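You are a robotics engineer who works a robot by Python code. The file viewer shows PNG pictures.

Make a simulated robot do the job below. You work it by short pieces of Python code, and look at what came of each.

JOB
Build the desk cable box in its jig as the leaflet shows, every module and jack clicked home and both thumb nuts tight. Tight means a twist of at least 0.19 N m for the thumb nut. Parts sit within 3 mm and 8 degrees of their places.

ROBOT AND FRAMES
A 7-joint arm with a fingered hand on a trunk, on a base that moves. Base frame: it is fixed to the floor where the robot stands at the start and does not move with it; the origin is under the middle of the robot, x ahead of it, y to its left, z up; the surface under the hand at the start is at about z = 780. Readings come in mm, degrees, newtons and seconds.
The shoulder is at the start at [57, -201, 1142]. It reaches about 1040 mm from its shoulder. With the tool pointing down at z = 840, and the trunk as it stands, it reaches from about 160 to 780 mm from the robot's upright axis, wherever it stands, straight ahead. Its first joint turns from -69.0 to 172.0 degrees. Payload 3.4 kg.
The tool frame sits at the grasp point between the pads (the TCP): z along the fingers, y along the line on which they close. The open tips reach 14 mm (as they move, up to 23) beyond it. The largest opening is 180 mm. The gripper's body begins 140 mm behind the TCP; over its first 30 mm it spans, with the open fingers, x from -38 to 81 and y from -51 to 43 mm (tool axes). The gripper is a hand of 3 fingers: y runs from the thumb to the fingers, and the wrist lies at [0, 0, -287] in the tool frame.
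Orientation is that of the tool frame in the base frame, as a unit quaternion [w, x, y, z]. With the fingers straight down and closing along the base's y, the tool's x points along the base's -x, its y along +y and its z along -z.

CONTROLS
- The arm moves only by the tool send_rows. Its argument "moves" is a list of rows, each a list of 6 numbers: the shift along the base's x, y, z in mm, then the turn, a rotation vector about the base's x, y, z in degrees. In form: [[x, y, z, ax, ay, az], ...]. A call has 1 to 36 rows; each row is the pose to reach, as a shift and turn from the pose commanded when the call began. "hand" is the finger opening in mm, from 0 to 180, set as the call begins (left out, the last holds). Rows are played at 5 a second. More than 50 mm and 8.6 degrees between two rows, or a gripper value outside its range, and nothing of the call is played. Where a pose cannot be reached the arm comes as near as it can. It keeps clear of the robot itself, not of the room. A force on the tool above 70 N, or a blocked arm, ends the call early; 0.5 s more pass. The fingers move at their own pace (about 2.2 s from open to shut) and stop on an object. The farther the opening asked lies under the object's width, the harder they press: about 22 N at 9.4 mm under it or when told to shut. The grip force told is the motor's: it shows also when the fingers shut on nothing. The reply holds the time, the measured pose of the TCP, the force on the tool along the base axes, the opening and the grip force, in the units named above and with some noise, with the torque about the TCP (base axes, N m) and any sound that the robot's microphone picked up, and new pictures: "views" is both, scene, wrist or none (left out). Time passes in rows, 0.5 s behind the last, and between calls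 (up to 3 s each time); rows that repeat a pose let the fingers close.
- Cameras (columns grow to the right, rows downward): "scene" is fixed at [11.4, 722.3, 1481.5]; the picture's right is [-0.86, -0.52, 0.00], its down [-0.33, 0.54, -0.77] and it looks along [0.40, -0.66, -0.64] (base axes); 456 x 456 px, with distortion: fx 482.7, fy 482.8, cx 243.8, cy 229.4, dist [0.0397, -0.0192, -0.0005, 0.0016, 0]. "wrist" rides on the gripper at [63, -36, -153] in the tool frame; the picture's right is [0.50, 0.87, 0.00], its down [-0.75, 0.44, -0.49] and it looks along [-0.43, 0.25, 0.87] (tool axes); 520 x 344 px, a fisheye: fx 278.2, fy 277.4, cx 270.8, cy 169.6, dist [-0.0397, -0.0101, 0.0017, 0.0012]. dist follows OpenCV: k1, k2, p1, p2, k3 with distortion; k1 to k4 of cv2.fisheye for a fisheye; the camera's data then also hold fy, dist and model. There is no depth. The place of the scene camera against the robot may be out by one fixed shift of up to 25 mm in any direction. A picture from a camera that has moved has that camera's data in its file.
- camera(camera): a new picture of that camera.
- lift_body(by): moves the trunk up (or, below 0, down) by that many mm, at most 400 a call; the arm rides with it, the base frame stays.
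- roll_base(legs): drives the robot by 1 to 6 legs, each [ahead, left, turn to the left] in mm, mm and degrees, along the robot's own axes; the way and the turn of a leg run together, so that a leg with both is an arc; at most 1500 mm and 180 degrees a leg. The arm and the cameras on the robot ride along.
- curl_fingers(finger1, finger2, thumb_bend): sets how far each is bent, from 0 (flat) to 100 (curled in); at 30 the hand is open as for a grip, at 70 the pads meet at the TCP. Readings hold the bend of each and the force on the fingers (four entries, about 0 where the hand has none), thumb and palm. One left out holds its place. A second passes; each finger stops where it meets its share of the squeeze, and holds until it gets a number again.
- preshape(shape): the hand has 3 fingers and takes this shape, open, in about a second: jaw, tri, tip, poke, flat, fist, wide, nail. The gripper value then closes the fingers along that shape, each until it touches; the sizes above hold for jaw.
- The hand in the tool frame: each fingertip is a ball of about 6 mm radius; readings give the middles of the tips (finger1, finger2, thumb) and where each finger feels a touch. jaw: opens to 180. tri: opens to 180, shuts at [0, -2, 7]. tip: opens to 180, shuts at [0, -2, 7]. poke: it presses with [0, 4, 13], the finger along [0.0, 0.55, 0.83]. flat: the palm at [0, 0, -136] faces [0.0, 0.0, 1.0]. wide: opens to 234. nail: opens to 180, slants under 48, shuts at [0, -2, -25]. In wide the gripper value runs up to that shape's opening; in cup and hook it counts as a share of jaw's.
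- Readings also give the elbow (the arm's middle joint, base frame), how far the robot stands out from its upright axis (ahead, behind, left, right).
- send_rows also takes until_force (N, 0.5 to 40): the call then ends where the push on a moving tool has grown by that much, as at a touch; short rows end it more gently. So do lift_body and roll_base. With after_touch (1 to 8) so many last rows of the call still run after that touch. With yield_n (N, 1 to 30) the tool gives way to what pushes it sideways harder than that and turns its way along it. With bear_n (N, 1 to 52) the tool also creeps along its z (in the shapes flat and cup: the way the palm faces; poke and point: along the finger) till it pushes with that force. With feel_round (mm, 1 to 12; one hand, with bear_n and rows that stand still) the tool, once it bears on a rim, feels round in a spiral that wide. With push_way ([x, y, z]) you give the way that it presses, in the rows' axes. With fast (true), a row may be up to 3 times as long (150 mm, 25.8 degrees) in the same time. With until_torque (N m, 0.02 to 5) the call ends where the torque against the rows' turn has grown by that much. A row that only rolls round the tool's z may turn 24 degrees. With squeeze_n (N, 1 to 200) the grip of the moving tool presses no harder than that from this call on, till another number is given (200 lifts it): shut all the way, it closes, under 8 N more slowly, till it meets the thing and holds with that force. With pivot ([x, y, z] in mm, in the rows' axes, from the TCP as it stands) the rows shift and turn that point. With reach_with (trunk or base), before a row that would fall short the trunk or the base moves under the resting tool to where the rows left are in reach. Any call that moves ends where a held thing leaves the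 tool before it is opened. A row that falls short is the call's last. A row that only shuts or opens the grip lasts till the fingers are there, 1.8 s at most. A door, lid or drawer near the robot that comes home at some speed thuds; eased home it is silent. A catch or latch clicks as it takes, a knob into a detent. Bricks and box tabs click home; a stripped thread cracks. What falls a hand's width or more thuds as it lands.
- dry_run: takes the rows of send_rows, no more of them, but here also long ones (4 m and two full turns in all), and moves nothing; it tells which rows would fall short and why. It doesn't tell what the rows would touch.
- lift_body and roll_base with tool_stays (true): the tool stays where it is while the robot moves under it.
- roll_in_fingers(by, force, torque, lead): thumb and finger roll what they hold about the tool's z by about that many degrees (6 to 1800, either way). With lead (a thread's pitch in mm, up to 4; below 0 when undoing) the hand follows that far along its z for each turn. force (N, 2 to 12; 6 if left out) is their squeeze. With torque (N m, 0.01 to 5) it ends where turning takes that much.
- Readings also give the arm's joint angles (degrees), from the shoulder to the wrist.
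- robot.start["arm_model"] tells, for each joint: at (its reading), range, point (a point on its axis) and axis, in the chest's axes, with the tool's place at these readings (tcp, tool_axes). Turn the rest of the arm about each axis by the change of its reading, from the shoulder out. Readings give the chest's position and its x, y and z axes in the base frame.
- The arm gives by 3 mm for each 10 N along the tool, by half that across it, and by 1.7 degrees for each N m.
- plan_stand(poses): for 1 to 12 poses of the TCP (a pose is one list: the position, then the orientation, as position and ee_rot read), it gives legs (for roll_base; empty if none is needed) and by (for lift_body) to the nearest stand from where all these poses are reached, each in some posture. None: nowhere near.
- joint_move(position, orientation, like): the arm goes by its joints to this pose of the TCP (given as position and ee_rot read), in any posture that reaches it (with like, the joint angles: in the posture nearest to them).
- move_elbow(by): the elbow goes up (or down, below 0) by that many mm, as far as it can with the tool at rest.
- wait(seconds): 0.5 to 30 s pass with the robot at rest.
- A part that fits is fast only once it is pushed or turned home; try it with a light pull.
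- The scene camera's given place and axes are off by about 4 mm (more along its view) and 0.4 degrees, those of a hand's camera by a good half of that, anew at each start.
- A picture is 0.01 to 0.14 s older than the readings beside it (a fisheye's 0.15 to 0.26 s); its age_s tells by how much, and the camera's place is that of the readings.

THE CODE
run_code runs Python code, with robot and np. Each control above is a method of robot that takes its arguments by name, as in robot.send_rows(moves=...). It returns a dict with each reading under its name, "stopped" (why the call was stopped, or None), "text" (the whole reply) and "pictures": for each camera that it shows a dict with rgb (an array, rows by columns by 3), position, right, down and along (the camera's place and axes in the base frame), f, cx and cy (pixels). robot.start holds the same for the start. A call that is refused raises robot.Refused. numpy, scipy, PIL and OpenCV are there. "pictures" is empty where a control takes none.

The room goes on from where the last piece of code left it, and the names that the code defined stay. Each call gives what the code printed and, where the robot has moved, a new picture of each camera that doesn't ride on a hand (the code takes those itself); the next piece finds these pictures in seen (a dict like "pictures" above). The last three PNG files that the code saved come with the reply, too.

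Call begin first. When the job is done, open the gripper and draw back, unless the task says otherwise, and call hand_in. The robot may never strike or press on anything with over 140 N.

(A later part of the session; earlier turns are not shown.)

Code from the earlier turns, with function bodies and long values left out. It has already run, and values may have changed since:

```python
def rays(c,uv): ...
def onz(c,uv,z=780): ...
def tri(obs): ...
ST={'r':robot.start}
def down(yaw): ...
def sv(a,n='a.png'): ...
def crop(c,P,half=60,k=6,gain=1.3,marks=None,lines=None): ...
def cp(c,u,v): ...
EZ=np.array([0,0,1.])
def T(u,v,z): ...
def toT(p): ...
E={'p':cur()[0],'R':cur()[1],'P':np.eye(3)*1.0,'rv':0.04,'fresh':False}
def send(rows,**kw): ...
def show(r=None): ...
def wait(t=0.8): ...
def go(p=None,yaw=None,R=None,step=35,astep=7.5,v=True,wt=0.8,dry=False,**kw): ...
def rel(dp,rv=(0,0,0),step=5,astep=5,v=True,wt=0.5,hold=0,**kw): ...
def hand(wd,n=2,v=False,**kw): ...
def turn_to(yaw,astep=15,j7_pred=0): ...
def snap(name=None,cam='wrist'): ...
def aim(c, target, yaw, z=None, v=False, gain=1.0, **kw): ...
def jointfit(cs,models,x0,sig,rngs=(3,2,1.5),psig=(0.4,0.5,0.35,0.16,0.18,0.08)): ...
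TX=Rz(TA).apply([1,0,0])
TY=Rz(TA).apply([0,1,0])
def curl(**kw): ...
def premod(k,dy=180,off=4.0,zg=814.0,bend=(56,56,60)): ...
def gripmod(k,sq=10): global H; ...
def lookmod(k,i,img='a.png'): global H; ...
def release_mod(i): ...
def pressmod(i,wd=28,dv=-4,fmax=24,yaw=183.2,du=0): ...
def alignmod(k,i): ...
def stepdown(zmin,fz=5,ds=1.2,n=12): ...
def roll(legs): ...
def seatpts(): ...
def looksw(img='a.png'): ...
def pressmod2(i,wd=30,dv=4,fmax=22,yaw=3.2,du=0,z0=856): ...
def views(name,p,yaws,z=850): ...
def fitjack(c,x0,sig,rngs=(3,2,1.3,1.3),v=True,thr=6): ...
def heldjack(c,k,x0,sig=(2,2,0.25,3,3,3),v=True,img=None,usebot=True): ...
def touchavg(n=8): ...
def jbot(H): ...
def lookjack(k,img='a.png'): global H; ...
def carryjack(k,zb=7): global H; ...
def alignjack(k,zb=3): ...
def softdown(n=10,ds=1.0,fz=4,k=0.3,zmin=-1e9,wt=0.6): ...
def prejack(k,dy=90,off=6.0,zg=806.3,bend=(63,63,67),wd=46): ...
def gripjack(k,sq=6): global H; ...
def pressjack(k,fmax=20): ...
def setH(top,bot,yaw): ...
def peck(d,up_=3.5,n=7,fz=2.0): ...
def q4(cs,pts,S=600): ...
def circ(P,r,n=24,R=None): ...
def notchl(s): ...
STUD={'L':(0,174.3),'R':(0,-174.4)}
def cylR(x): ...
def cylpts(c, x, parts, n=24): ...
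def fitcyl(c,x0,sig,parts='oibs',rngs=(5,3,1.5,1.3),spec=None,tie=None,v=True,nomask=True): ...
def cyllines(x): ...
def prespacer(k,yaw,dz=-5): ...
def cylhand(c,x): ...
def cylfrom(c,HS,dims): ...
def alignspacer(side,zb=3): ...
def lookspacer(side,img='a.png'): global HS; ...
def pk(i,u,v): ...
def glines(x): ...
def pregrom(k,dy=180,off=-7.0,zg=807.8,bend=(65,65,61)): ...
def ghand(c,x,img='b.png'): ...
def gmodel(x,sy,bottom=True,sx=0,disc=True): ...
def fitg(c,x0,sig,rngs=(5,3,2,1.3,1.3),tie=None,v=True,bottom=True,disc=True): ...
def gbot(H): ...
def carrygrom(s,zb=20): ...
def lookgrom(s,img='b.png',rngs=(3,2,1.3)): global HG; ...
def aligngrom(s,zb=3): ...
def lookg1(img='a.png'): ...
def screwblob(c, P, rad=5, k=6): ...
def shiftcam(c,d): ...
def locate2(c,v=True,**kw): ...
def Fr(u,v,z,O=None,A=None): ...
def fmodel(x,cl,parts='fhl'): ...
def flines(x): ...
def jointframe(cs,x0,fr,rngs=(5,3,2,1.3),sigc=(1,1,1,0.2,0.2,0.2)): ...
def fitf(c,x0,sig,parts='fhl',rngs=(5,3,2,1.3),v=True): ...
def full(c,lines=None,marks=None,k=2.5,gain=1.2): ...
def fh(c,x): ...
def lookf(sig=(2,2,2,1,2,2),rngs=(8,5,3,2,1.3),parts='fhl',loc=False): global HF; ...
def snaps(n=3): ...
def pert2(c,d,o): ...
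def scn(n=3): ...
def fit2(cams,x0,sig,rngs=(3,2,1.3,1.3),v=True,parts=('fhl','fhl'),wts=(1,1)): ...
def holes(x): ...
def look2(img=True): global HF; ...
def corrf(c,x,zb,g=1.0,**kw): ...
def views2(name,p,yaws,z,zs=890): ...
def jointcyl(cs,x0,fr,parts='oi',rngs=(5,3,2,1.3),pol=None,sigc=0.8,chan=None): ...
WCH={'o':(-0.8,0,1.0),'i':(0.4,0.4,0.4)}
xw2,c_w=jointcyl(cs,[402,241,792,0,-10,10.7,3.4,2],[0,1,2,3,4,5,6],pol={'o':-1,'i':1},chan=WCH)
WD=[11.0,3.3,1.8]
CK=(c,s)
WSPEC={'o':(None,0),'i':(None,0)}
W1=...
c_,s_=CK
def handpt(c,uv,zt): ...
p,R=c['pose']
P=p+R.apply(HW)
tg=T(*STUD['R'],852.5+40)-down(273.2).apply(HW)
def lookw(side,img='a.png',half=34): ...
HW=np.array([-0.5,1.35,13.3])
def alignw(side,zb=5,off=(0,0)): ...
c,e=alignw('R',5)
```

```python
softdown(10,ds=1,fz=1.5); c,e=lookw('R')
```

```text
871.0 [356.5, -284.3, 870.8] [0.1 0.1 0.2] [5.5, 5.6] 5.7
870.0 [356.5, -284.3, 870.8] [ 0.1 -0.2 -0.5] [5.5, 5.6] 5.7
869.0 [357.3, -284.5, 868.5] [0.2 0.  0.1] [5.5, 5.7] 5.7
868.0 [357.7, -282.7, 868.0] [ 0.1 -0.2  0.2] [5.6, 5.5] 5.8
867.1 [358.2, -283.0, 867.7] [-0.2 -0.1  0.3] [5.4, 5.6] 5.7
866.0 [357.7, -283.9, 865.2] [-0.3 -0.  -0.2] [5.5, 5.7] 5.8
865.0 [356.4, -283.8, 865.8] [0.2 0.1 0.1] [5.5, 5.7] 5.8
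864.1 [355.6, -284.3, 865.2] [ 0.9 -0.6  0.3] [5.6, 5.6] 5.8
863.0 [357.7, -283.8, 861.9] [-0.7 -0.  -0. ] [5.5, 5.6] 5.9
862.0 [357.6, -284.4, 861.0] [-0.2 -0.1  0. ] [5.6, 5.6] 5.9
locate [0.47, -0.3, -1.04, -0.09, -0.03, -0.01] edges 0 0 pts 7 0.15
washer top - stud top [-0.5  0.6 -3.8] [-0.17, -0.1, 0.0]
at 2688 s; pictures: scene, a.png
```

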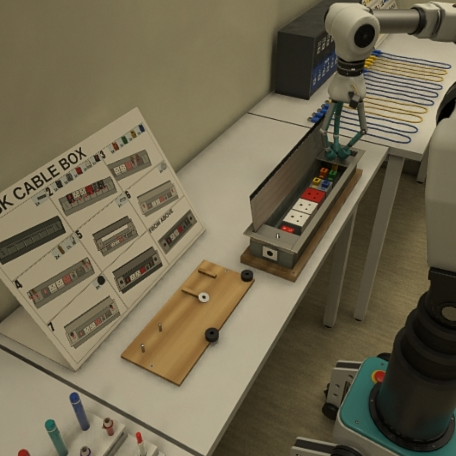

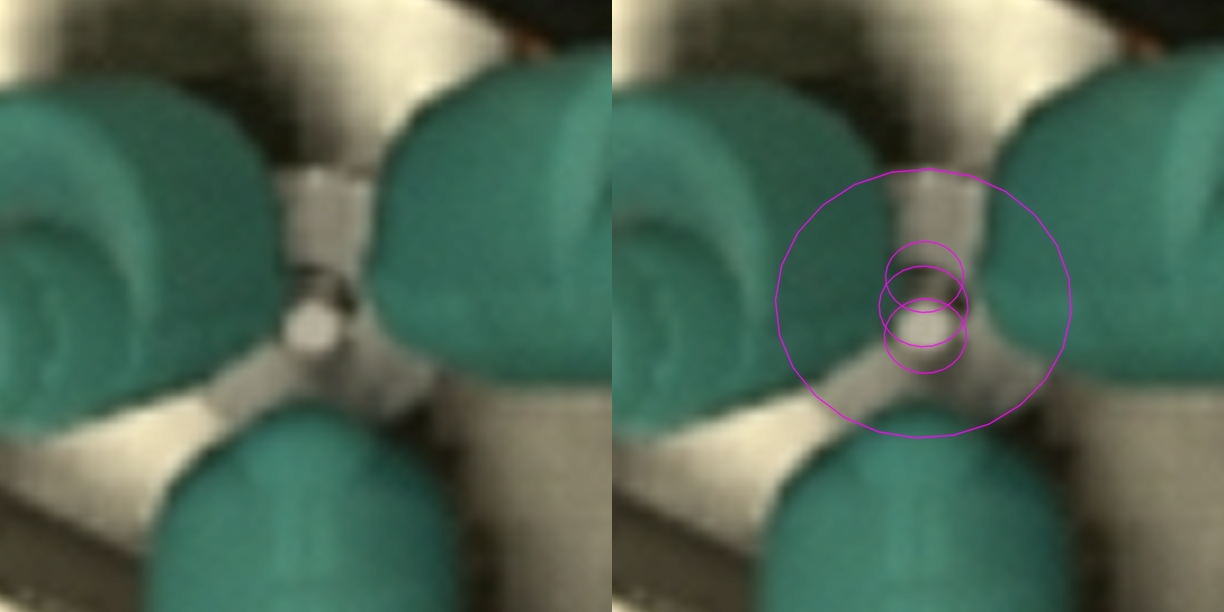

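```python
softdown(9,ds=1,fz=1.5); show()
rel([0,0,1],v=False,wt=0.5); hand(16,n=4); wait(0.6); show()
rel([0,0,22],step=3,until_force=2,wt=0.5,v=False); hand(40,n=3); wait(0.6)
c=locate2(snap(),maxd=150,rngs=(0,0)); x=fitcyl(c,np.r_[T(*STUD['R'],843.3),0,0,WD],(1,1,2,3,3,0,0,0),parts='o',spec=WSPEC,rngs=(2,1.5,1.3),nomask=False); print(toT(x[:3]))
sv(np.hstack([crop(c,x[:3],36,8,gain=1.3),crop(c,x[:3],36,8,gain=1.3,lines=cyllines(x))]),'a.png')
```

```text
860.9 [357.3, -283.0, 860.0] [ 0.   0.1 -0.2] [5.6, 5.7] 5.9
860.0 [356.1, -284.0, 860.6] [ 0.4 -0.   0.1] [5.6, 5.7] 5.8
859.0 [356.5, -284.3, 860.3] [-0.   0.1  0. ] [5.6, 5.6] 5.8
858.0 [357.1, -284.2, 857.1] [-0.1 -0.  -0. ] [5.5, 5.6] 5.8
857.0 [357.4, -285.0, 857.1] [0.1 0.4 0.5] [5.8, 5.6] 6.0
856.0 [357.4, -284.8, 857.0] [-0.2 -0.7  2.8] [6.4, 6.8] 6.1
t=2695.2 est=[ 357.2 -284.   856. ] rd=[ 357.4 -284.8  857. ] T=[  -1.4 -173.3  856. ] ypr=[-86.9   0.   -0. ] F=[ 0.3 -1.7  2.8] M=[-0.02, -0.04, -0.02] w=5.7 g=5.1 ff=[6.4, 6.8, 0.0, 0.0, 6.1, 0.1] j7=-132.1 mean force: [-0.19, -0.67, 2.81] | touch: [[9.8, 5.1, 13.9], [-11.1, 4.5, 14.9], [1.1, -9.6, 14.1]]
t=2698.1 est=[ 357.2 -284.   857. ] rd=[ 357.5 -283.9  857. ] T=[  -1.4 -173.3  857. ] ypr=[-86.9   0.1  -0. ] F=[-0.4  0.3 -0.7] M=[0.0, 0.03, 0.0] w=16.3 g=0.1 ff=[0.0, 0.1, 0.1, 0.0, 0.0, 0.1] j7=-132.2 mean force: [-0.53, -0.19, -0.09]
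locate [0.41, 0.06, -0.52, -0.12, -0.04, 0.03] edges 0 0 pts 7 0.18
cyl [358.21, -284.95, 843.65, 0.03, 0.75, 11.0, 3.3, 1.8] {'o': 24} res 0.24
[  -0.4 -174.4  843.6]
at 2703 s; pictures: scene, a.png
```

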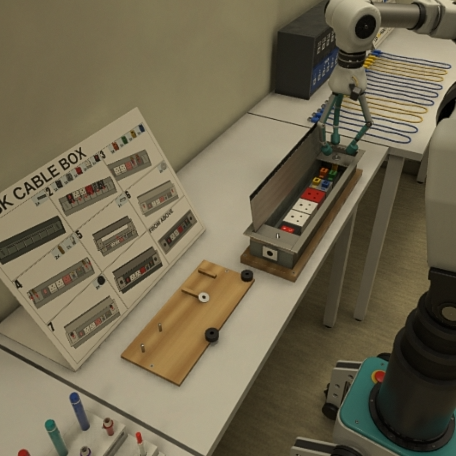

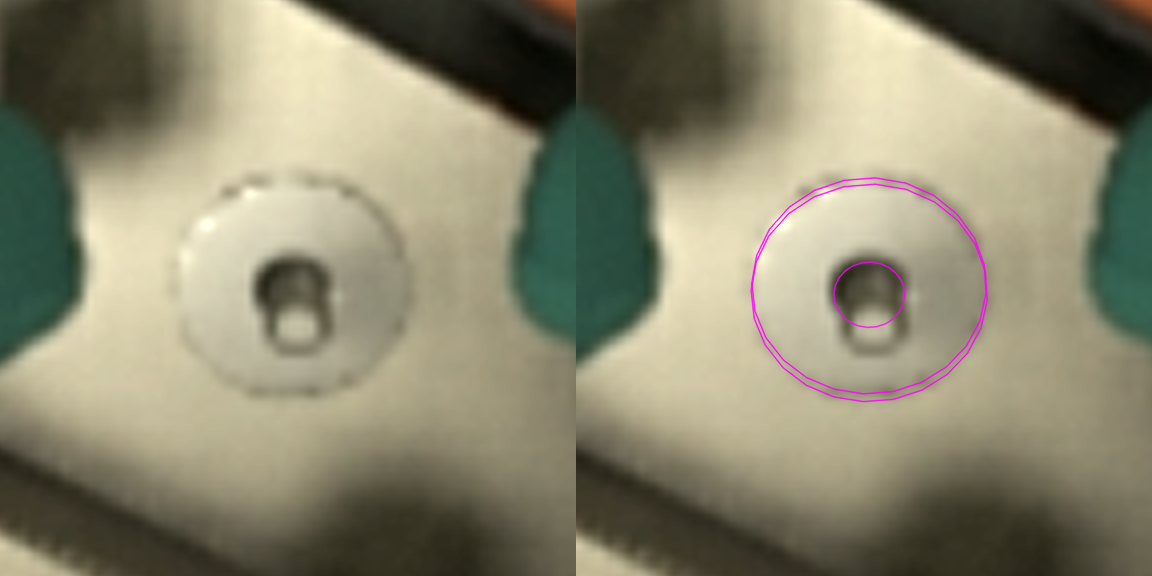

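```python
hand(20,n=2); go([*E['p'][:2],990],v=False,step=12,until_force=3); go([340,100,990],v=False,step=30,wt=0); go([397,242,960],v=False,step=30,wt=0.5); go([397,242,835],273.2,v=False,step=15,until_force=3,wt=1)
hand(40); wait(0.6)
c=snap(); W2=fitcyl(c,xw2,(3,3,0.3,2,2,0,0,0),parts='oi',spec={'o':(WCH['o'],-1),'i':(WCH['i'],1)})
sv(crop(c,W2[:3],60,7,lines=cyllines(W2),gain=1.2),'a.png')
hand(0,n=5,squeeze_n=6); aim(c,W2[:3]+[-4,0,0],273.2,wt=0.5); rel([0,0,815-E['p'][2]],step=3,until_force=1.5,wt=0.5,v=False)
softdown(12,ds=1,fz=1.0,k=0)
r=send([[-2.0*(i+1),0,0,0,0,0] for i in range(9)],bear_n=1.5); wait(0.5); show()
rel([0,0,25],step=4,v=False); hand(40,n=4); wait(0.6)
c=snap(); sv(crop(c,[388,242,790],60,7,gain=1.2),'b.png')
```

```text
cyl [402.17, 242.19, 793.88, 0.86, -22.47, 10.98, 3.31, 2.0] {'o': 24, 'i': 24} res 0.08
814.1 [399.6, 241.7, 815.1] [-0.1 -0.1  0. ] [0.0, 0.0] 0.0
813.1 [398.6, 242.5, 813.0] [ 0.  -0.1  0. ] [0.0, 0.0] 0.0
812.0 [398.9, 242.7, 811.7] [-0.1  0.2  0.3] [0.1, 0.1] 0.0
811.1 [398.5, 242.3, 811.3] [-0.1  0.2  1.4] [0.0, 0.1] 0.1
t=2737.6 est=[380.8 242.3 805. ] rd=[379.7 243.1 805. ] T=[ 51.2 350.9 805. ] ypr=[-86.7   0.   -0. ] F=[ 0.4 -0.4 -0.2] M=[0.0, 0.02, -0.03] w=0.0 g=5.8 ff=[0.0, 0.0, 0.1, 0.0, 0.1, 0.0] j7=-89.9 mean force: [0.36, 0.2, 0.03]
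at 2742 s; pictures: scene, a.png, b.png
```

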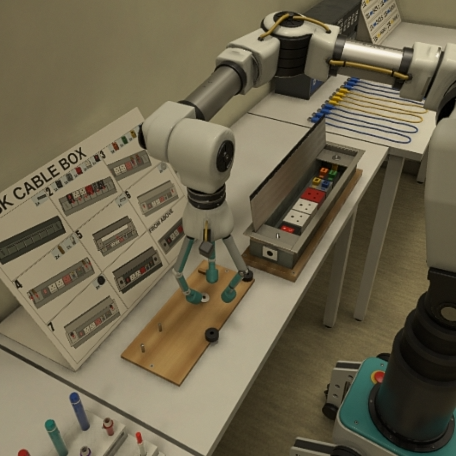

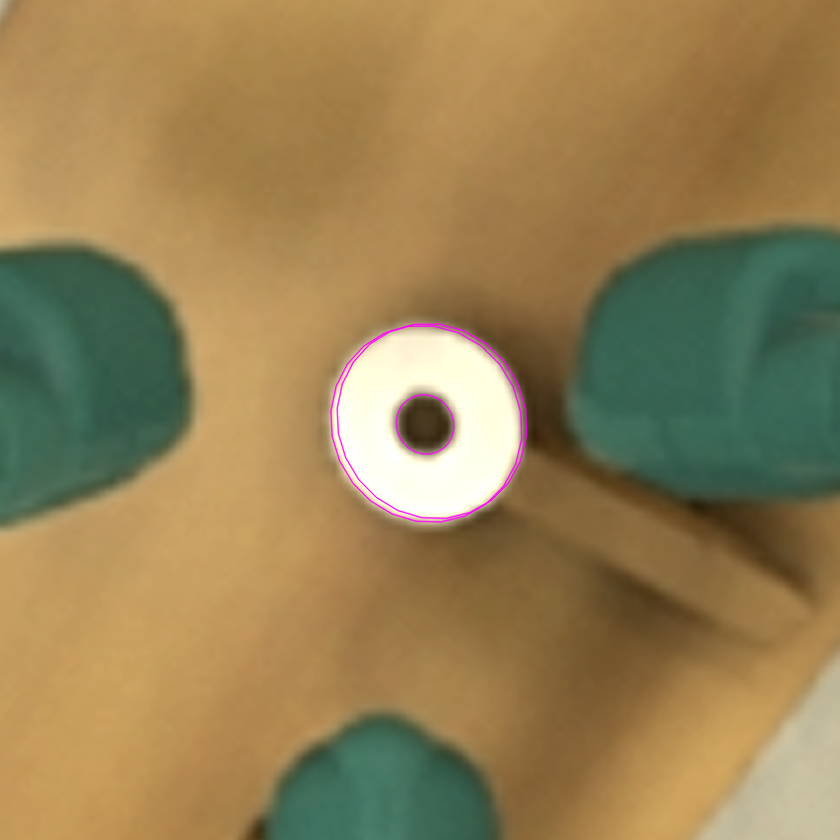

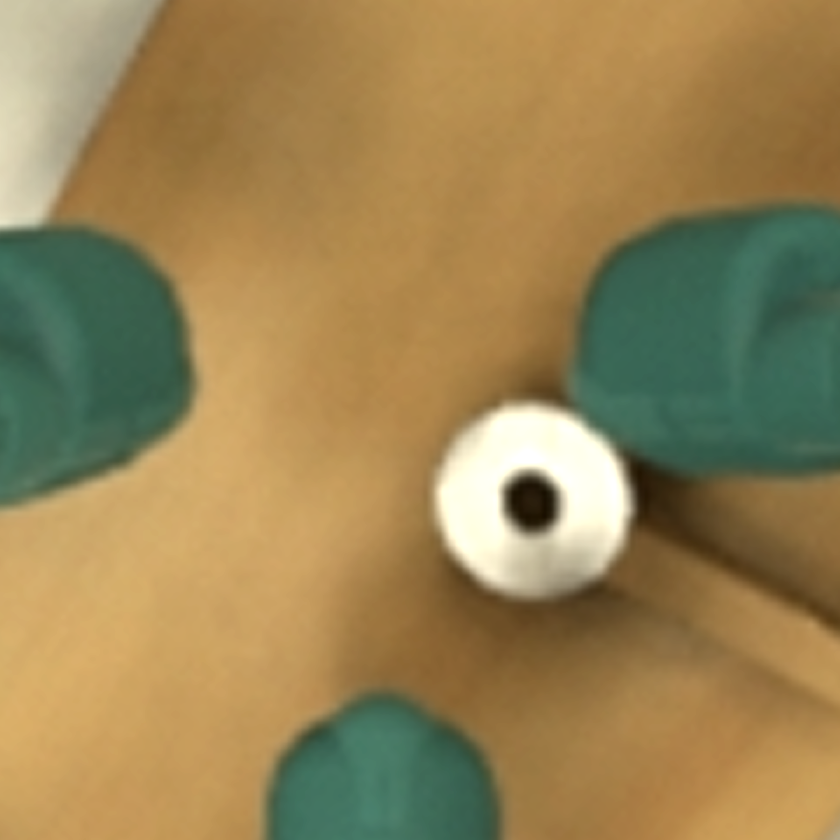

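```python
hand(33,n=3); go([402,242.2,825],273.2,v=False,wt=1,step=8)
c=snap(); W2=fitcyl(c,W2,(3,3,0.3,2,2,0,0,0),parts='oi',spec={'o':(WCH['o'],-1),'i':(WCH['i'],1)}); aim(c,W2[:3],273.2,wt=0.5)
rel([0,0,808-E['p'][2]],step=2,until_force=1.5,wt=0.6,v=False); softdown(8,ds=1,fz=0.8,k=0); rel([0,0,1.5],v=False,wt=0.5)
hand(21,n=4); r=wait(0.6); show(); print(r['fingertips'])
c=snap(); sv(crop(c,W2[:3],50,7,gain=1.1),'a.png')
rel([-18,0,0],step=1.5,until_force=3,wt=0.6)
hand(34,n=4); wait(0.6); rel([0,0,12],step=3,wt=0.8,v=False)
c=snap(); sv(crop(c,[388,242,790],60,7,gain=1.1),'b.png')
```

```text
cyl [401.55, 240.87, 793.9, 0.4, -22.31, 10.98, 3.31, 2.0] {'o': 24, 'i': 24} res 0.13
806.6 [403.0, 241.8, 805.6] [-0.2 -0.1 -0.1] [0.0, 0.0] 0.0
805.6 [403.0, 241.8, 805.7] [-0.2 -0.2  0.1] [0.0, 0.0] 0.1
804.7 [402.8, 241.5, 805.5] [0.3 0.2 0.2] [0.1, 0.1] 0.0
803.7 [403.0, 241.1, 803.8] [ 0.3  0.  -0.6] [0.1, 0.0] 0.0
802.8 [402.9, 241.4, 803.4] [-0.5 -0.4  1.7] [1.1, 0.7] 0.1
t=2758.4 est=[402.4 240.9 804.1] rd=[401.  240.4 802.3] T=[ 72.7 348.2 804.1] ypr=[-86.6  -0.1   0. ] F=[ 0.2 -0.4 -0.5] M=[-0.01, -0.02, 0.03] w=21.7 g=0.0 ff=[0.0, 0.0, 0.0, 0.0, 0.2, 0.0] j7=-93.5 mean force: [-0.28, -0.46, 0.12]
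[[15.4, 9.3, 7.0], [-14.5, 7.3, 7.1], [-0.2, -16.8, 7.6]]
t=2761.9 est=[384.3 240.9 804.2] rd=[383.4 240.1 804.7] T=[ 54.6 349.2 804.2] ypr=[-86.6  -0.1   0. ] F=[ 0.3 -0.1 -0.4] M=[0.04, 0.0, -0.01] w=21.5 g=0.2 ff=[0.0, 0.0, 0.0, 0.0, 0.0, 0.0] j7=-90.6 mean force: [0.23, -0.06, 0.13]
at 2766 s; pictures: scene, a.png, b.png
```

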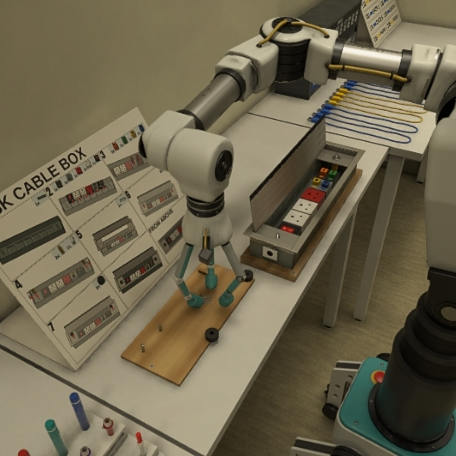

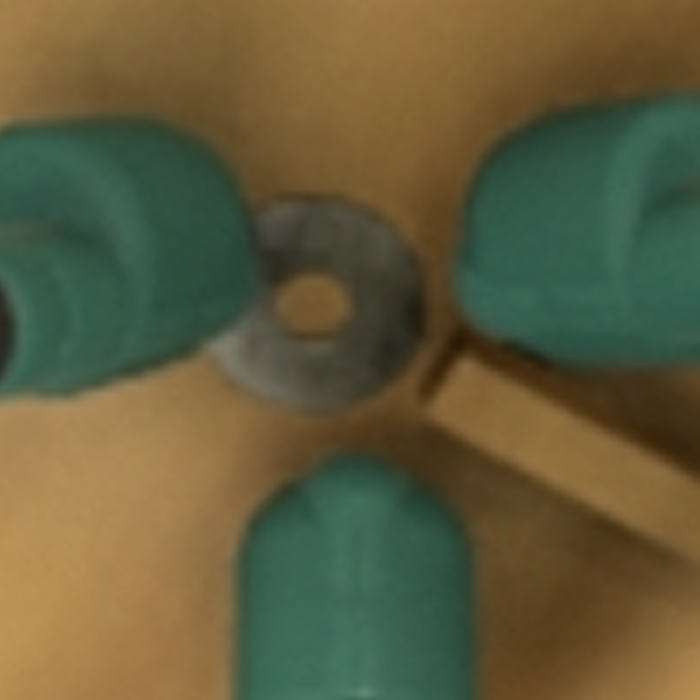

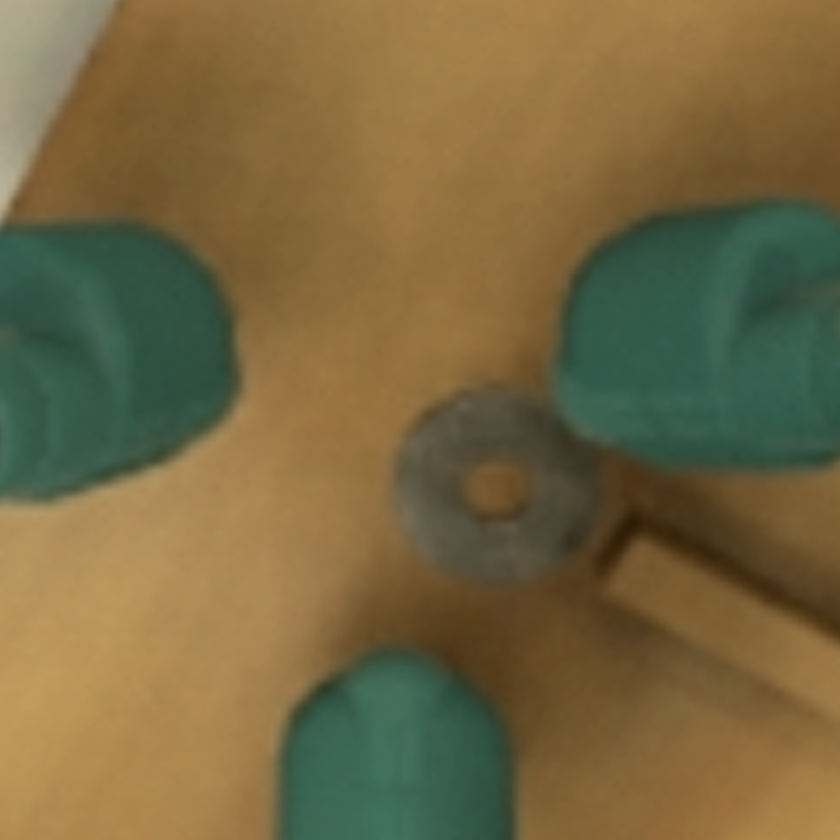

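```python
W2=np.r_[onz(*cp(c,497,487),z=790.3),0,0,WD]; print(W2)
aim(c,W2[:3],273.2,wt=0.5); rel([0,0,807-E['p'][2]],step=2,until_force=1.5,wt=0.8,v=False)
for j in range(3):
    c=snap(); W2=fitcyl(c,W2,(3,3,0.05,0,0,0,0,0),parts='oi',spec={'o':(WCH['o'],-1),'i':(WCH['o'],1)},nomask=False); d=W2[:3]-c['pose'][0]; print(d)
    if np.hypot(*d[:2])<0.7: break
    aim(c,W2[:3],273.2,wt=0.8,gain=0.8)
sv(crop(c,W2[:3],50,7,lines=cyllines(W2),gain=1.2),'b.png')
hand(29,n=3); wait(0.5)
softdown(9,ds=1,fz=3.5,k=0); show()
r=send([[0]*6]*8,hand=0,squeeze_n=5,bear_n=4); wait(0.5); show(); print(ST['r']['fingertips'])
rel([0,0,12],step=3,wt=0.8); rel([-10,0,20],step=5,wt=0.8,v=False); print(touchavg(5))
c=snap(); p,R=c['pose']; P=p+R.apply(HW)
sv(np.hstack([crop(c,P,28,11,gain=1.5),crop(c,P,28,11,gain=1.5,lines=[circ(P,3.3),circ(P,11)])]),'a.png')
```

```text
[398.5 240.2 790.3   0.    0.   11.    3.3   1.8]
cyl [398.37, 239.33, 790.3, 0.0, 0.0, 11.0, 3.3, 1.8] {'o': 24, 'i': 24} res 0.14
[ -0.2  -0.9 -17. ]
cyl [397.5, 240.52, 790.3, 0.0, 0.0, 11.0, 3.3, 1.8] {'o': 24, 'i': 24} res 0.2
[  0.3   1.  -16.2]
cyl [397.96, 239.44, 790.3, 0.0, 0.0, 11.0, 3.3, 1.8] {'o': 24, 'i': 24} res 0.17
[ -0.5  -0.7 -18.9]
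805.9 [399.1, 240.7, 805.7] [0.3 0.1 0.3] [0.0, 0.1] 0.0
804.8 [398.6, 240.0, 803.5] [-0.1 -0.1  0.2] [0.0, 0.0] 0.0
803.8 [396.3, 239.9, 803.1] [-0.  -0.1 -0.3] [0.1, 0.0] 0.1
802.8 [397.5, 239.0, 802.6] [-0.1  0.2 -0.1] [0.0, 0.0] 0.1
801.8 [397.9, 239.0, 802.4] [ 1.2 -0.1  5.7] [3.0, 2.0] 0.5
t=2781.5 est=[397.8 239.2 801.8] rd=[397.9 239.  802.4] T=[ 68.  346.8 801.8] ypr=[-86.5  -0.1   0. ] F=[ 1.  -0.7  6.2] M=[0.03, -0.04, 0.0] w=28.7 g=0.0 ff=[3.0, 2.0, 0.0, 0.1, 0.5, 0.0] j7=-92.6 mean force: [1.22, -0.11, 5.71] | touch: [[17.8, 9.9, 14.9], [-17.8, 10.4, 15.4], [0.7, -24.1, 15.4]]
t=2783.8 est=[397.7 239.2 803. ] rd=[396.1 239.6 803. ] T=[ 67.9 346.8 803. ] ypr=[-86.5  -0.1   0. ] F=[ 0.7 -0.2  2.9] M=[-0.01, -0.04, 0.01] w=7.7 g=5.4 ff=[6.7, 6.7, 0.0, 0.1, 5.9, 0.1] j7=-92.6 mean force: [0.45, 0.04, 2.86] | touch: [[8.1, 7.9, 14.2], [-7.7, 7.6, 14.1], [-0.2, -10.1, 13.0]]
[[10.2, 6.1, 8.4], [-10.2, 6.6, 7.0], [0.3, -9.2, 6.4]]
t=2785.8 est=[397.7 239.2 814.4] rd=[396.4 240.5 813.8] T=[ 67.9 346.8 814.4] ypr=[-86.5  -0.1   0. ] F=[ 0.6 -1.1  0. ] M=[-0.02, 0.02, 0.01] w=7.6 g=5.3 ff=[6.1, 5.8, 0.0, 0.0, 5.8, 0.0] j7=-92.7 mean force: [0.02, -0.16, 0.12] | touch: [[8.2, 7.0, 14.5], [-7.9, 8.0, 14.4], [-0.4, -10.2, 14.2]]
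[[  7.9   7.9  14.1]
 [ -8.1   7.8  13.8]
 [  0.2 -10.1  13.8]]
at 2791 s; pictures: scene, b.png, a.png
```

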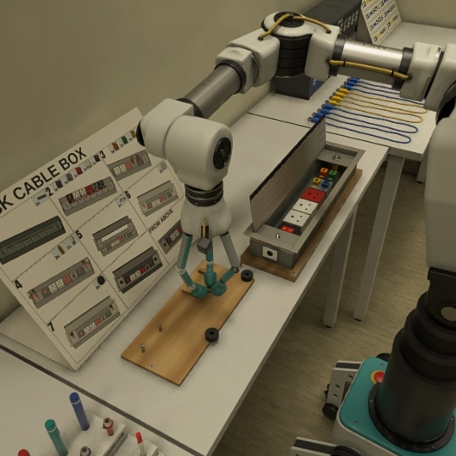

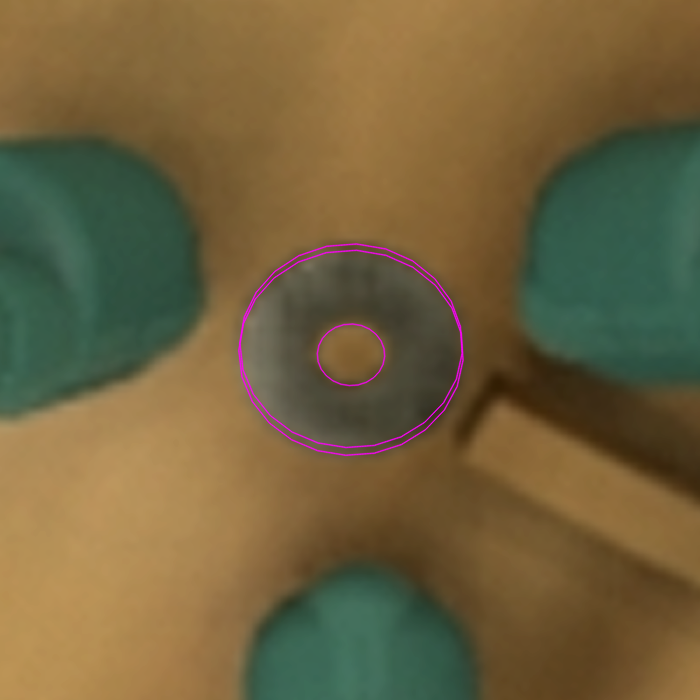

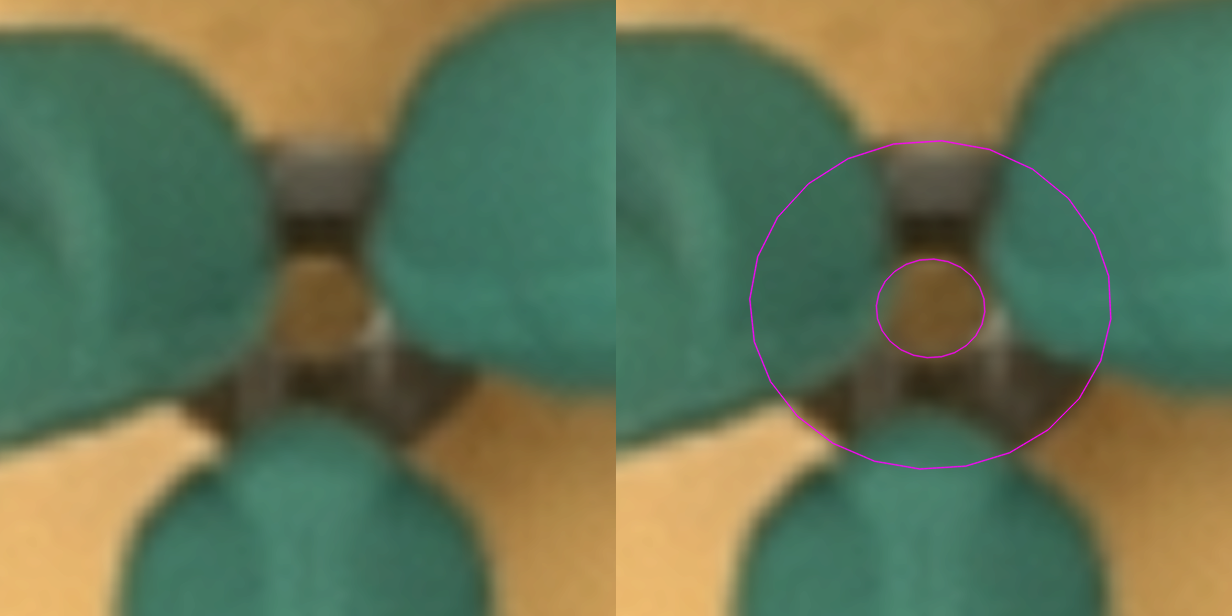

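```python
HW=np.array([-0.3,1.35,13.0])
go([*E['p'][:2],900],v=False,step=15); go([335,190,900],v=False,step=15); turn_to(33.2); go([335,190,985],v=False,step=15,wt=0.5); go(T(-3,174.3,985),33.2,v=False,step=20)
tg=T(*STUD['L'],852.5+40)-down(33.2).apply(HW); go(tg,33.2,step=6,until_force=2,wt=1.2)
c,e=lookw('L','b.png')
c,e=alignw('L',5); show()
```

```text
t=2810.8 est=[339.9  61.9 905.4] rd=[340.1  62.1 904.9] T=[  0.4 173.  905.4] ypr=[33.2  0.   0. ] F=[ 0.8 -0.2 -0.6] M=[-0.01, -0.01, -0.02] w=7.6 g=5.0 ff=[5.5, 4.9, 0.1, 0.0, 5.2, 0.0] j7=143.9 mean force: [0.14, -0.04, 0.0] | touch: [[7.9, 8.6, 14.4], [-7.7, 8.8, 14.2], [-0.3, -9.6, 13.6]]
locate [-0.52, -0.51, -0.03, -0.02, 0.03, -0.01] edges 0 0 pts 2 0.02
washer top - stud top [-0.7 -0.3 40.3] [0.14, -0.04, 0.0]
locate [-0.53, -0.51, -0.02, -0.02, 0.03, -0.01] edges 0 0 pts 2 0.02
washer top - stud top [-0.7 -0.3 40.3] [0.14, -0.04, 0.0]
locate [-1.99, -0.69, -0.19, 0.02, 0.04, -0.02] edges 0 0 pts 2 0.12
washer top - stud top [-0.8 -0.3  7.6] [-0.14, 0.09, -0.18]
locate [-0.85, -0.44, -0.08, 0.0, 0.02, -0.01] edges 0 0 pts 2 0.04
washer top - stud top [-0.4  0.3  2.8] [0.12, -0.01, 0.22]
locate [-1.5, -0.14, -0.11, 0.01, 0.03, -0.02] edges 0 0 pts 2 0.03
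washer top - stud top [ 0.7 -0.1  5.3] [-0.13, 0.21, -0.18]
t=2820.9 est=[340.8  62.3 869.6] rd=[340.1  62.3 870.5] T=[  1.4 173.3 869.6] ypr=[33.2  0.   0. ] F=[0.2 0.  0.3] M=[0.02, 0.01, -0.01] w=7.6 g=4.9 ff=[5.3, 4.9, 0.0, 0.0, 5.2, 0.1] j7=146.0 mean force: [-0.31, 0.06, 0.11] | touch: [[7.5, 9.4, 13.9], [-7.9, 8.4, 14.1], [0.0, -9.9, 14.3]]
at 2821 s; pictures: scene, b.png, a.png
```

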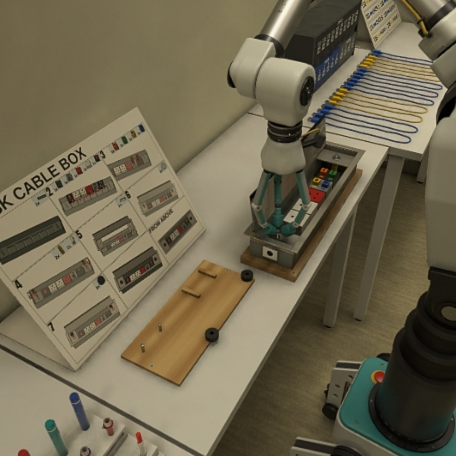

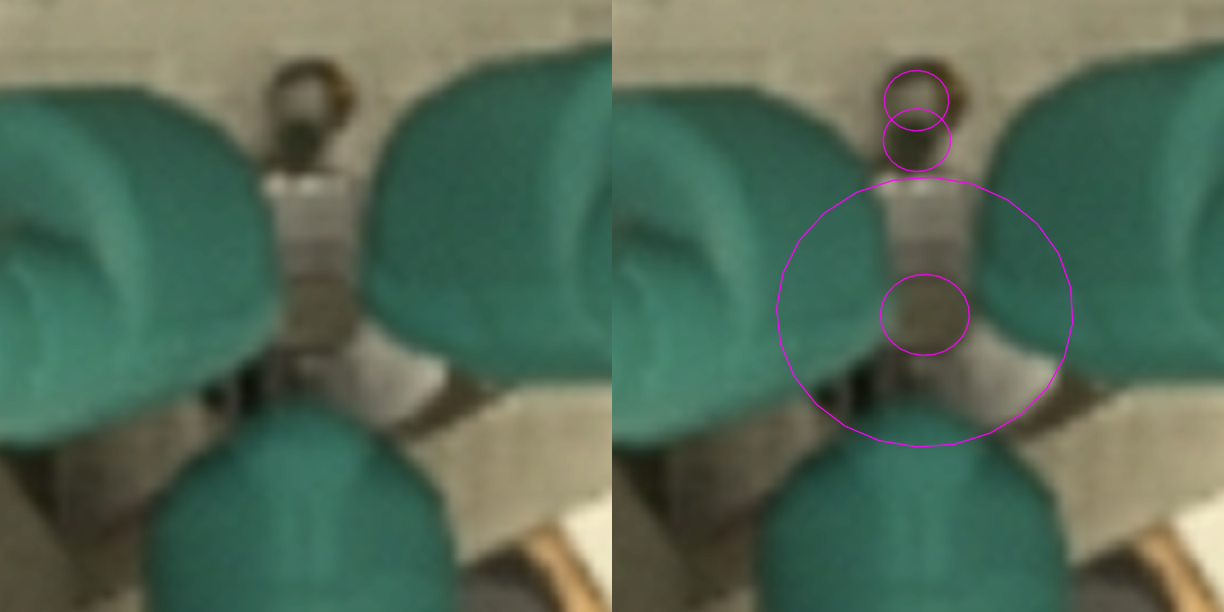

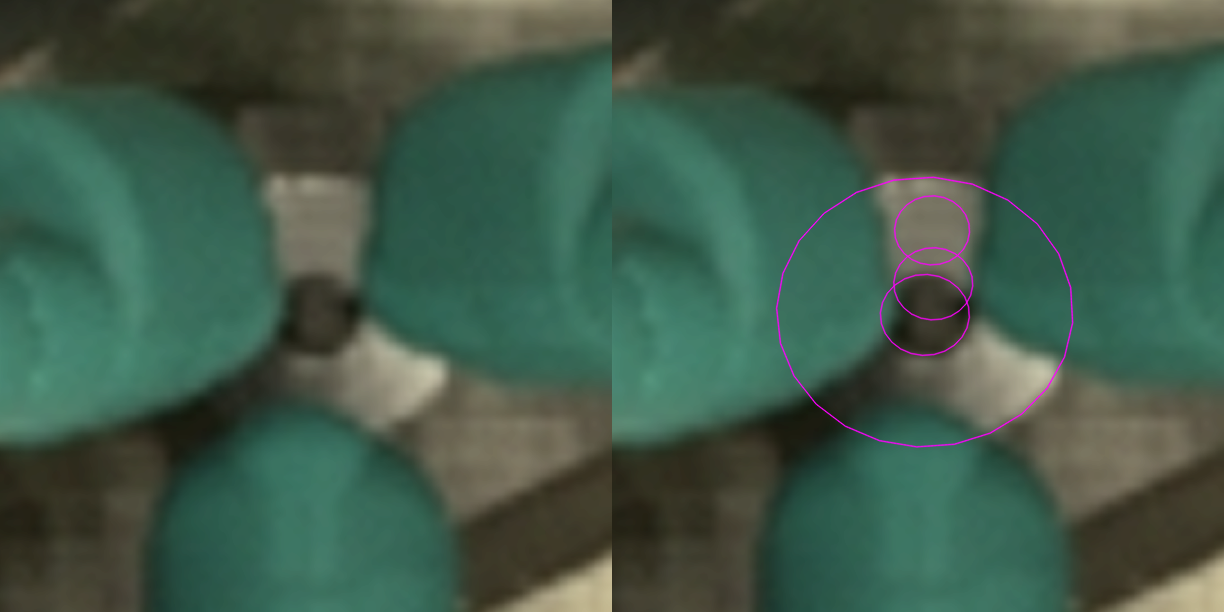

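```python
HW=np.array([0.05,1.8,13.0])
c,e=alignw('L',4.5,off=(0.3,-0.2))
softdown(10,ds=1,fz=1.5); c,e=lookw('L')
```

```text
locate [-0.23, -1.07, -0.04, -0.02, 0.01, -0.01] edges 0 0 pts 2 0.05
washer top - stud top [-0.2 -0.4  5.2] [-0.31, 0.06, 0.11]
locate [-1.79, 0.77, -0.21, 0.06, 0.04, -0.02] edges 0 0 pts 2 0.07
washer top - stud top [-0.3 -0.3  5.2] [-0.11, 0.11, 0.11]
locate [-1.33, 0.03, -0.11, 0.02, 0.03, -0.02] edges 0 0 pts 2 0.04
washer top - stud top [ 0.4 -0.5  3. ] [-0.09, -0.01, -0.33]
locate [-0.49, 0.17, -0.05, 0.01, 0.01, -0.01] edges 0 0 pts 2 0.02
washer top - stud top [ 0.8 -0.7  4.3] [0.01, 0.1, -0.18]
868.9 [340.6, 62.8, 869.0] [0.1 0.  0. ] [5.3, 4.9] 5.2
868.0 [340.5, 62.4, 868.6] [-0.  -0.  -0.4] [5.4, 5.0] 5.2
866.9 [338.5, 63.0, 865.5] [-0.  -0.1 -0.3] [5.4, 5.0] 5.3
865.9 [340.0, 62.0, 865.8] [-0.  -0.2 -0. ] [5.3, 5.0] 5.3
864.9 [340.4, 62.0, 864.8] [ 0.4 -0.5  0.2] [5.4, 4.9] 6.1
863.9 [340.0, 62.9, 863.8] [ 0.1 -0.9  0.1] [5.3, 5.0] 6.0
862.9 [342.2, 62.8, 863.5] [-0.  -0.3 -0.1] [5.4, 5.1] 5.6
861.8 [340.4, 63.0, 860.6] [-0.1 -0.1 -0.4] [5.4, 5.3] 5.4
860.8 [341.4, 63.8, 860.4] [-0.1  0.2 -0.1] [5.4, 5.2] 5.5
859.8 [341.0, 62.8, 858.8] [-0.2 -0.4  0.1] [5.6, 4.9] 5.6
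locate [0.16, -0.37, -0.02, -0.0, -0.0, -0.0] edges 0 0 pts 2 0.04
washer top - stud top [ 0.1  1.1 -5.3] [-0.2, -0.44, 0.11]
at 2837 s; pictures: scene, a.png
```

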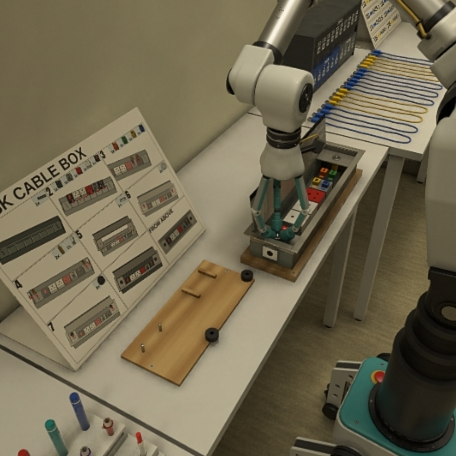

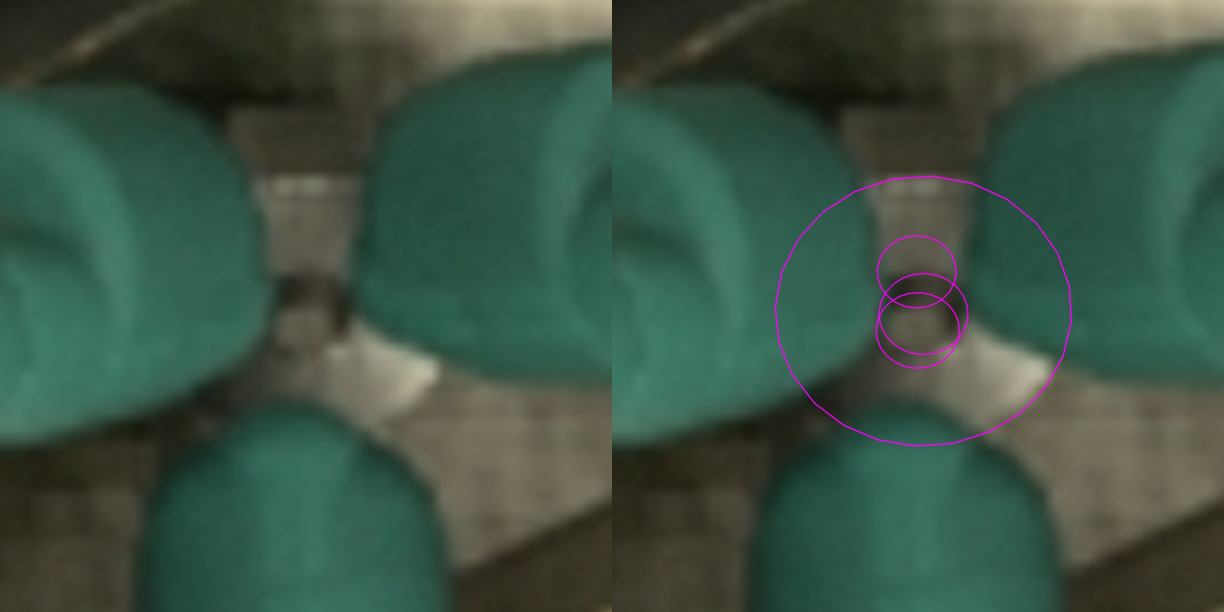

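```python
softdown(8,ds=1,fz=1.5); show()
rel([0,0,1],v=False,wt=0.5); hand(16,n=4); wait(0.6); show()
rel([0,0,22],step=3,until_force=2,wt=0.5,v=False); hand(40,n=3); wait(0.6)
c=locate2(snap(),maxd=150,rngs=(0,0)); x=fitcyl(c,np.r_[T(*STUD['L'],843.3),0,0,WD],(1,1,2,3,3,0,0,0),parts='o',spec=WSPEC,rngs=(2,1.5,1.3),nomask=False); print(toT(x[:3]))
sv(np.hstack([crop(c,x[:3],36,8,gain=1.3),crop(c,x[:3],36,8,gain=1.3,lines=cyllines(x))]),'a.png')
hand(20,n=2); go([*E['p'][:2],985],v=False,step=12,until_force=3); go([340,200,985],v=False,step=20)
s=scn(); sv(crop(s,T(0,0,850),75,8,gain=1.5),'b.png')
```

```text
858.8 [340.9, 63.7, 858.9] [ 0.2 -2.1 -0.1] [5.2, 4.7] 6.5
857.8 [340.9, 63.9, 858.4] [ 0.6 -2.5  0.7] [5.3, 4.6] 6.8
856.8 [339.6, 64.0, 856.8] [ 0.8 -0.4  0. ] [5.1, 5.4] 5.8
855.8 [339.2, 64.0, 856.6] [ 1.9 -0.9  1.6] [4.7, 6.0] 6.6
t=2842.1 est=[341.1  61.6 855.8] rd=[339.2  64.  856.6] T=[  1.5 172.6 855.8] ypr=[33.2  0.   0. ] F=[ 2.4 -0.9  2.1] M=[0.0, -0.03, 0.0] w=7.5 g=5.2 ff=[4.7, 6.0, 0.1, 0.0, 6.6, 0.1] j7=147.3 mean force: [1.87, -0.95, 1.61] | touch: [[8.4, 8.0, 13.1], [-7.8, 8.0, 14.2], [-0.1, -11.4, 14.4]]
t=2844.9 est=[341.   61.7 856.8] rd=[339.6  64.  856.8] T=[  1.5 172.7 856.8] ypr=[33.2  0.   0. ] F=[ 0.2 -0.6  0.7] M=[0.0, 0.03, 0.0] w=16.8 g=0.0 ff=[0.1, 0.1, 0.1, 0.0, 0.0, 0.0] j7=147.1 mean force: [-0.29, -0.22, -0.14]
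locate [-1.05, -0.63, -0.11, 0.0, 0.03, -0.02] edges 0 0 pts 2 0.07
cyl [339.88, 63.5, 844.21, 1.38, 1.2, 11.0, 3.3, 1.8] {'o': 19} res 0.18
[  0.5 174.6 844.2]
at 2859 s; pictures: scene, a.png, b.png
```

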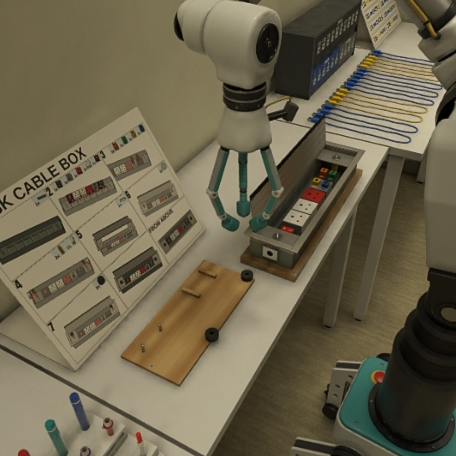

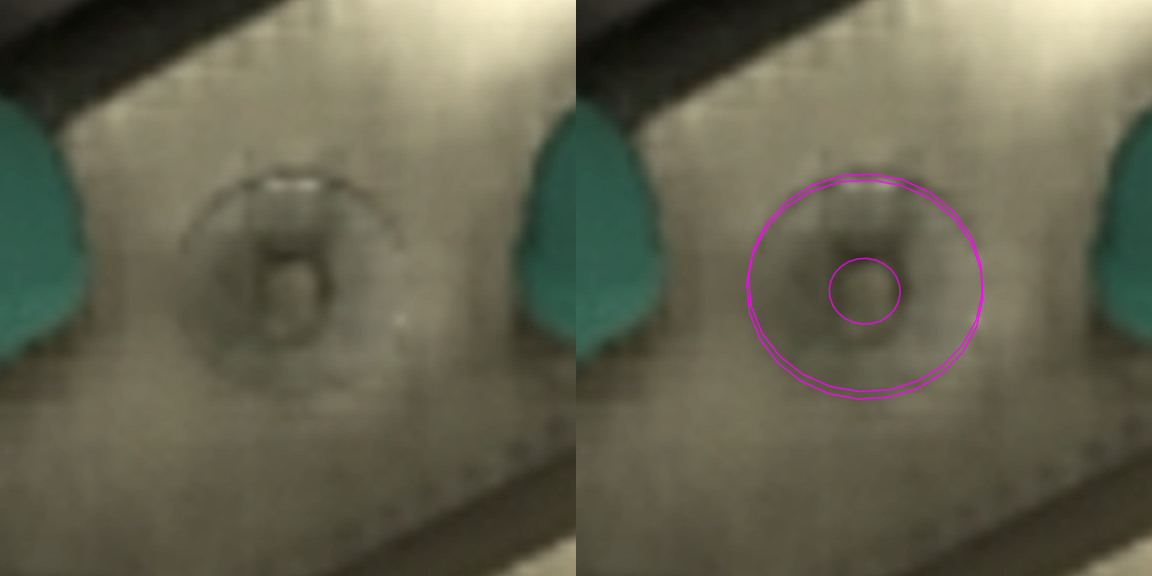

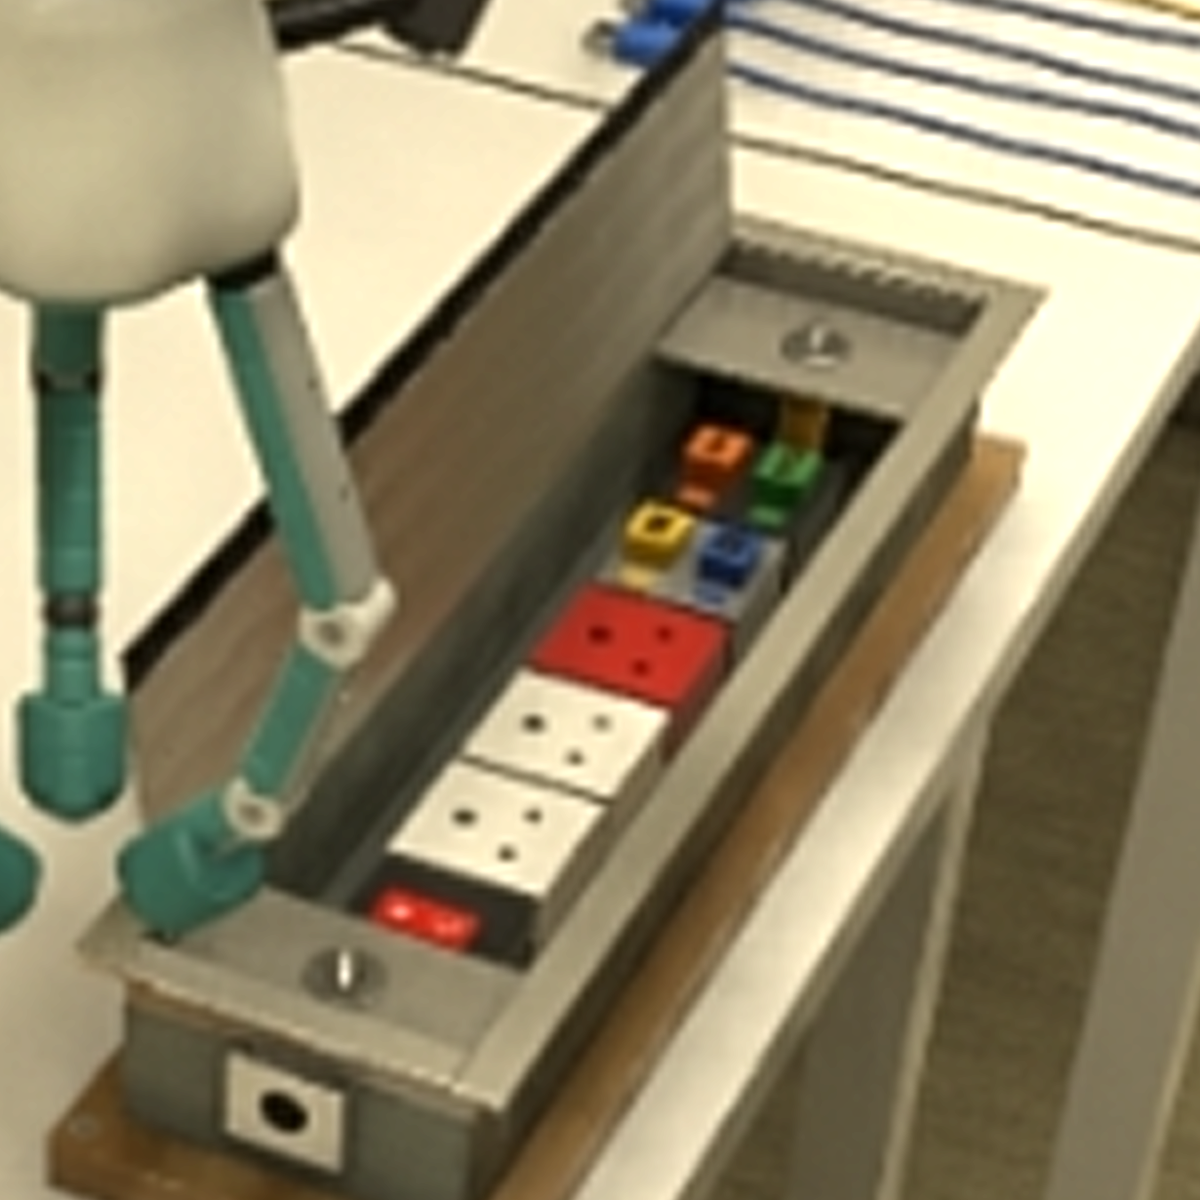

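```python
ND=[12.25,3.45,10.5]
NUT={'a':np.r_[360.3,149.5,799.3,0,0,ND],'b':np.r_[337.7,308.7,799.6,0,0,ND]}
NSPEC={'o':(None,0),'i':((.4,.4,.2),1),'b':((.4,.4,.2),1)}
def prenut(k,yaw):
    x=NUT[k]; hand(40,n=2,squeeze_n=5); turn_to(yaw); go([x[0],x[1]+(25 if k=='a' else 0),900],yaw,v=False,step=15,until_force=3); go([*x[:2],880],yaw,v=False,step=8,until_force=2); go([*x[:2],826],yaw,v=False,step=6,until_force=2,wt=1.2)
    for j in range(4):
        c=snap(); x=fitcyl(c,NUT[k],(3,3,0.05,0.05,0.05,0,0,0),parts='oib',spec=NSPEC,nomask=False); NUT[k]=x; d=x[:3]-c['pose'][0]; print(d)
        if j and np.hypot(*d[:2])<0.6: break
        aim(c,x[:3],yaw,wt=0.8,gain=1 if j==0 else 0.7,z=817 if j==0 else None,step=2,until_force=1.5)
    sv(crop(c,x[:3],50,7,lines=cyllines(x),gain=1.3),'a.png'); return c
c=prenut('a',153.2); show()
```

```text
!! t=2871.6 est=[360.3 149.6 868.8] rd=[358.9 150.9 868.8] T=[ 25.6 259.4 868.8] ypr=[153.2  -0.    0. ] F=[ 1.5  0.2 -0.2] M=[-0.07, 0.08, 0.11] w=39.6 g=0.0 ff=[1.4, 0.0, 0.0, 0.1, 0.0, 0.0] j7=32.3 touch: [[54.8, 39.2, -70.6], -, -] | stopped in row 4: FORCE
cyl [361.13, 150.8, 799.3, 0.0, -0.0, 12.25, 3.45, 10.5] {'o': 24, 'i': 24, 'b': 11} res 0.2
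[ -1.1   0.3 -71.1]
!! t=2876.4 est=[359.8 149.7 845.7] rd=[359.5 150.3 845.7] T=[ 25.1 259.5 845.7] ypr=[153.1  -0.    0. ] F=[-0.6  1.3  0.8] M=[0.01, -0.01, 0.01] w=39.7 g=0.1 ff=[0.6, 0.1, 0.1, 0.1, 0.0, 0.0] j7=33.2 touch: [[41.6, 26.8, -13.0], -, -] | stopped in row 15: FORCE
cyl [359.34, 151.23, 799.3, 0.0, -0.0, 12.25, 3.45, 10.5] {'o': 24, 'i': 24, 'b': 11} res 0.2
[ -0.7   0.2 -48.8]
cyl [358.61, 151.2, 799.3, 0.0, -0.0, 12.25, 3.45, 10.5] {'o': 24, 'i': 24, 'b': 11} res 0.19
[  0.4   0.5 -47. ]
cyl [361.07, 150.75, 799.3, 0.0, -0.0, 12.25, 3.45, 10.5] {'o': 24, 'i': 24, 'b': 11} res 0.19
[ -0.3  -0.  -47.5]
t=2879.8 est=[359.6 150.2 846.1] rd=[359.7 150.4 845.9] T=[ 24.9 260.  846.1] ypr=[153.3  -0.    0. ] F=[0.2 0.8 0.4] M=[0.01, 0.0, 0.0] w=39.8 g=0.0 ff=[0.8, 0.1, 0.0, 0.0, 0.1, 0.0] j7=32.9 mean force: [-0.11, 1.02, 0.31] | touch: [[40.6, 27.9, -11.4], -, -]
at 2880 s; pictures: scene, a.png
```

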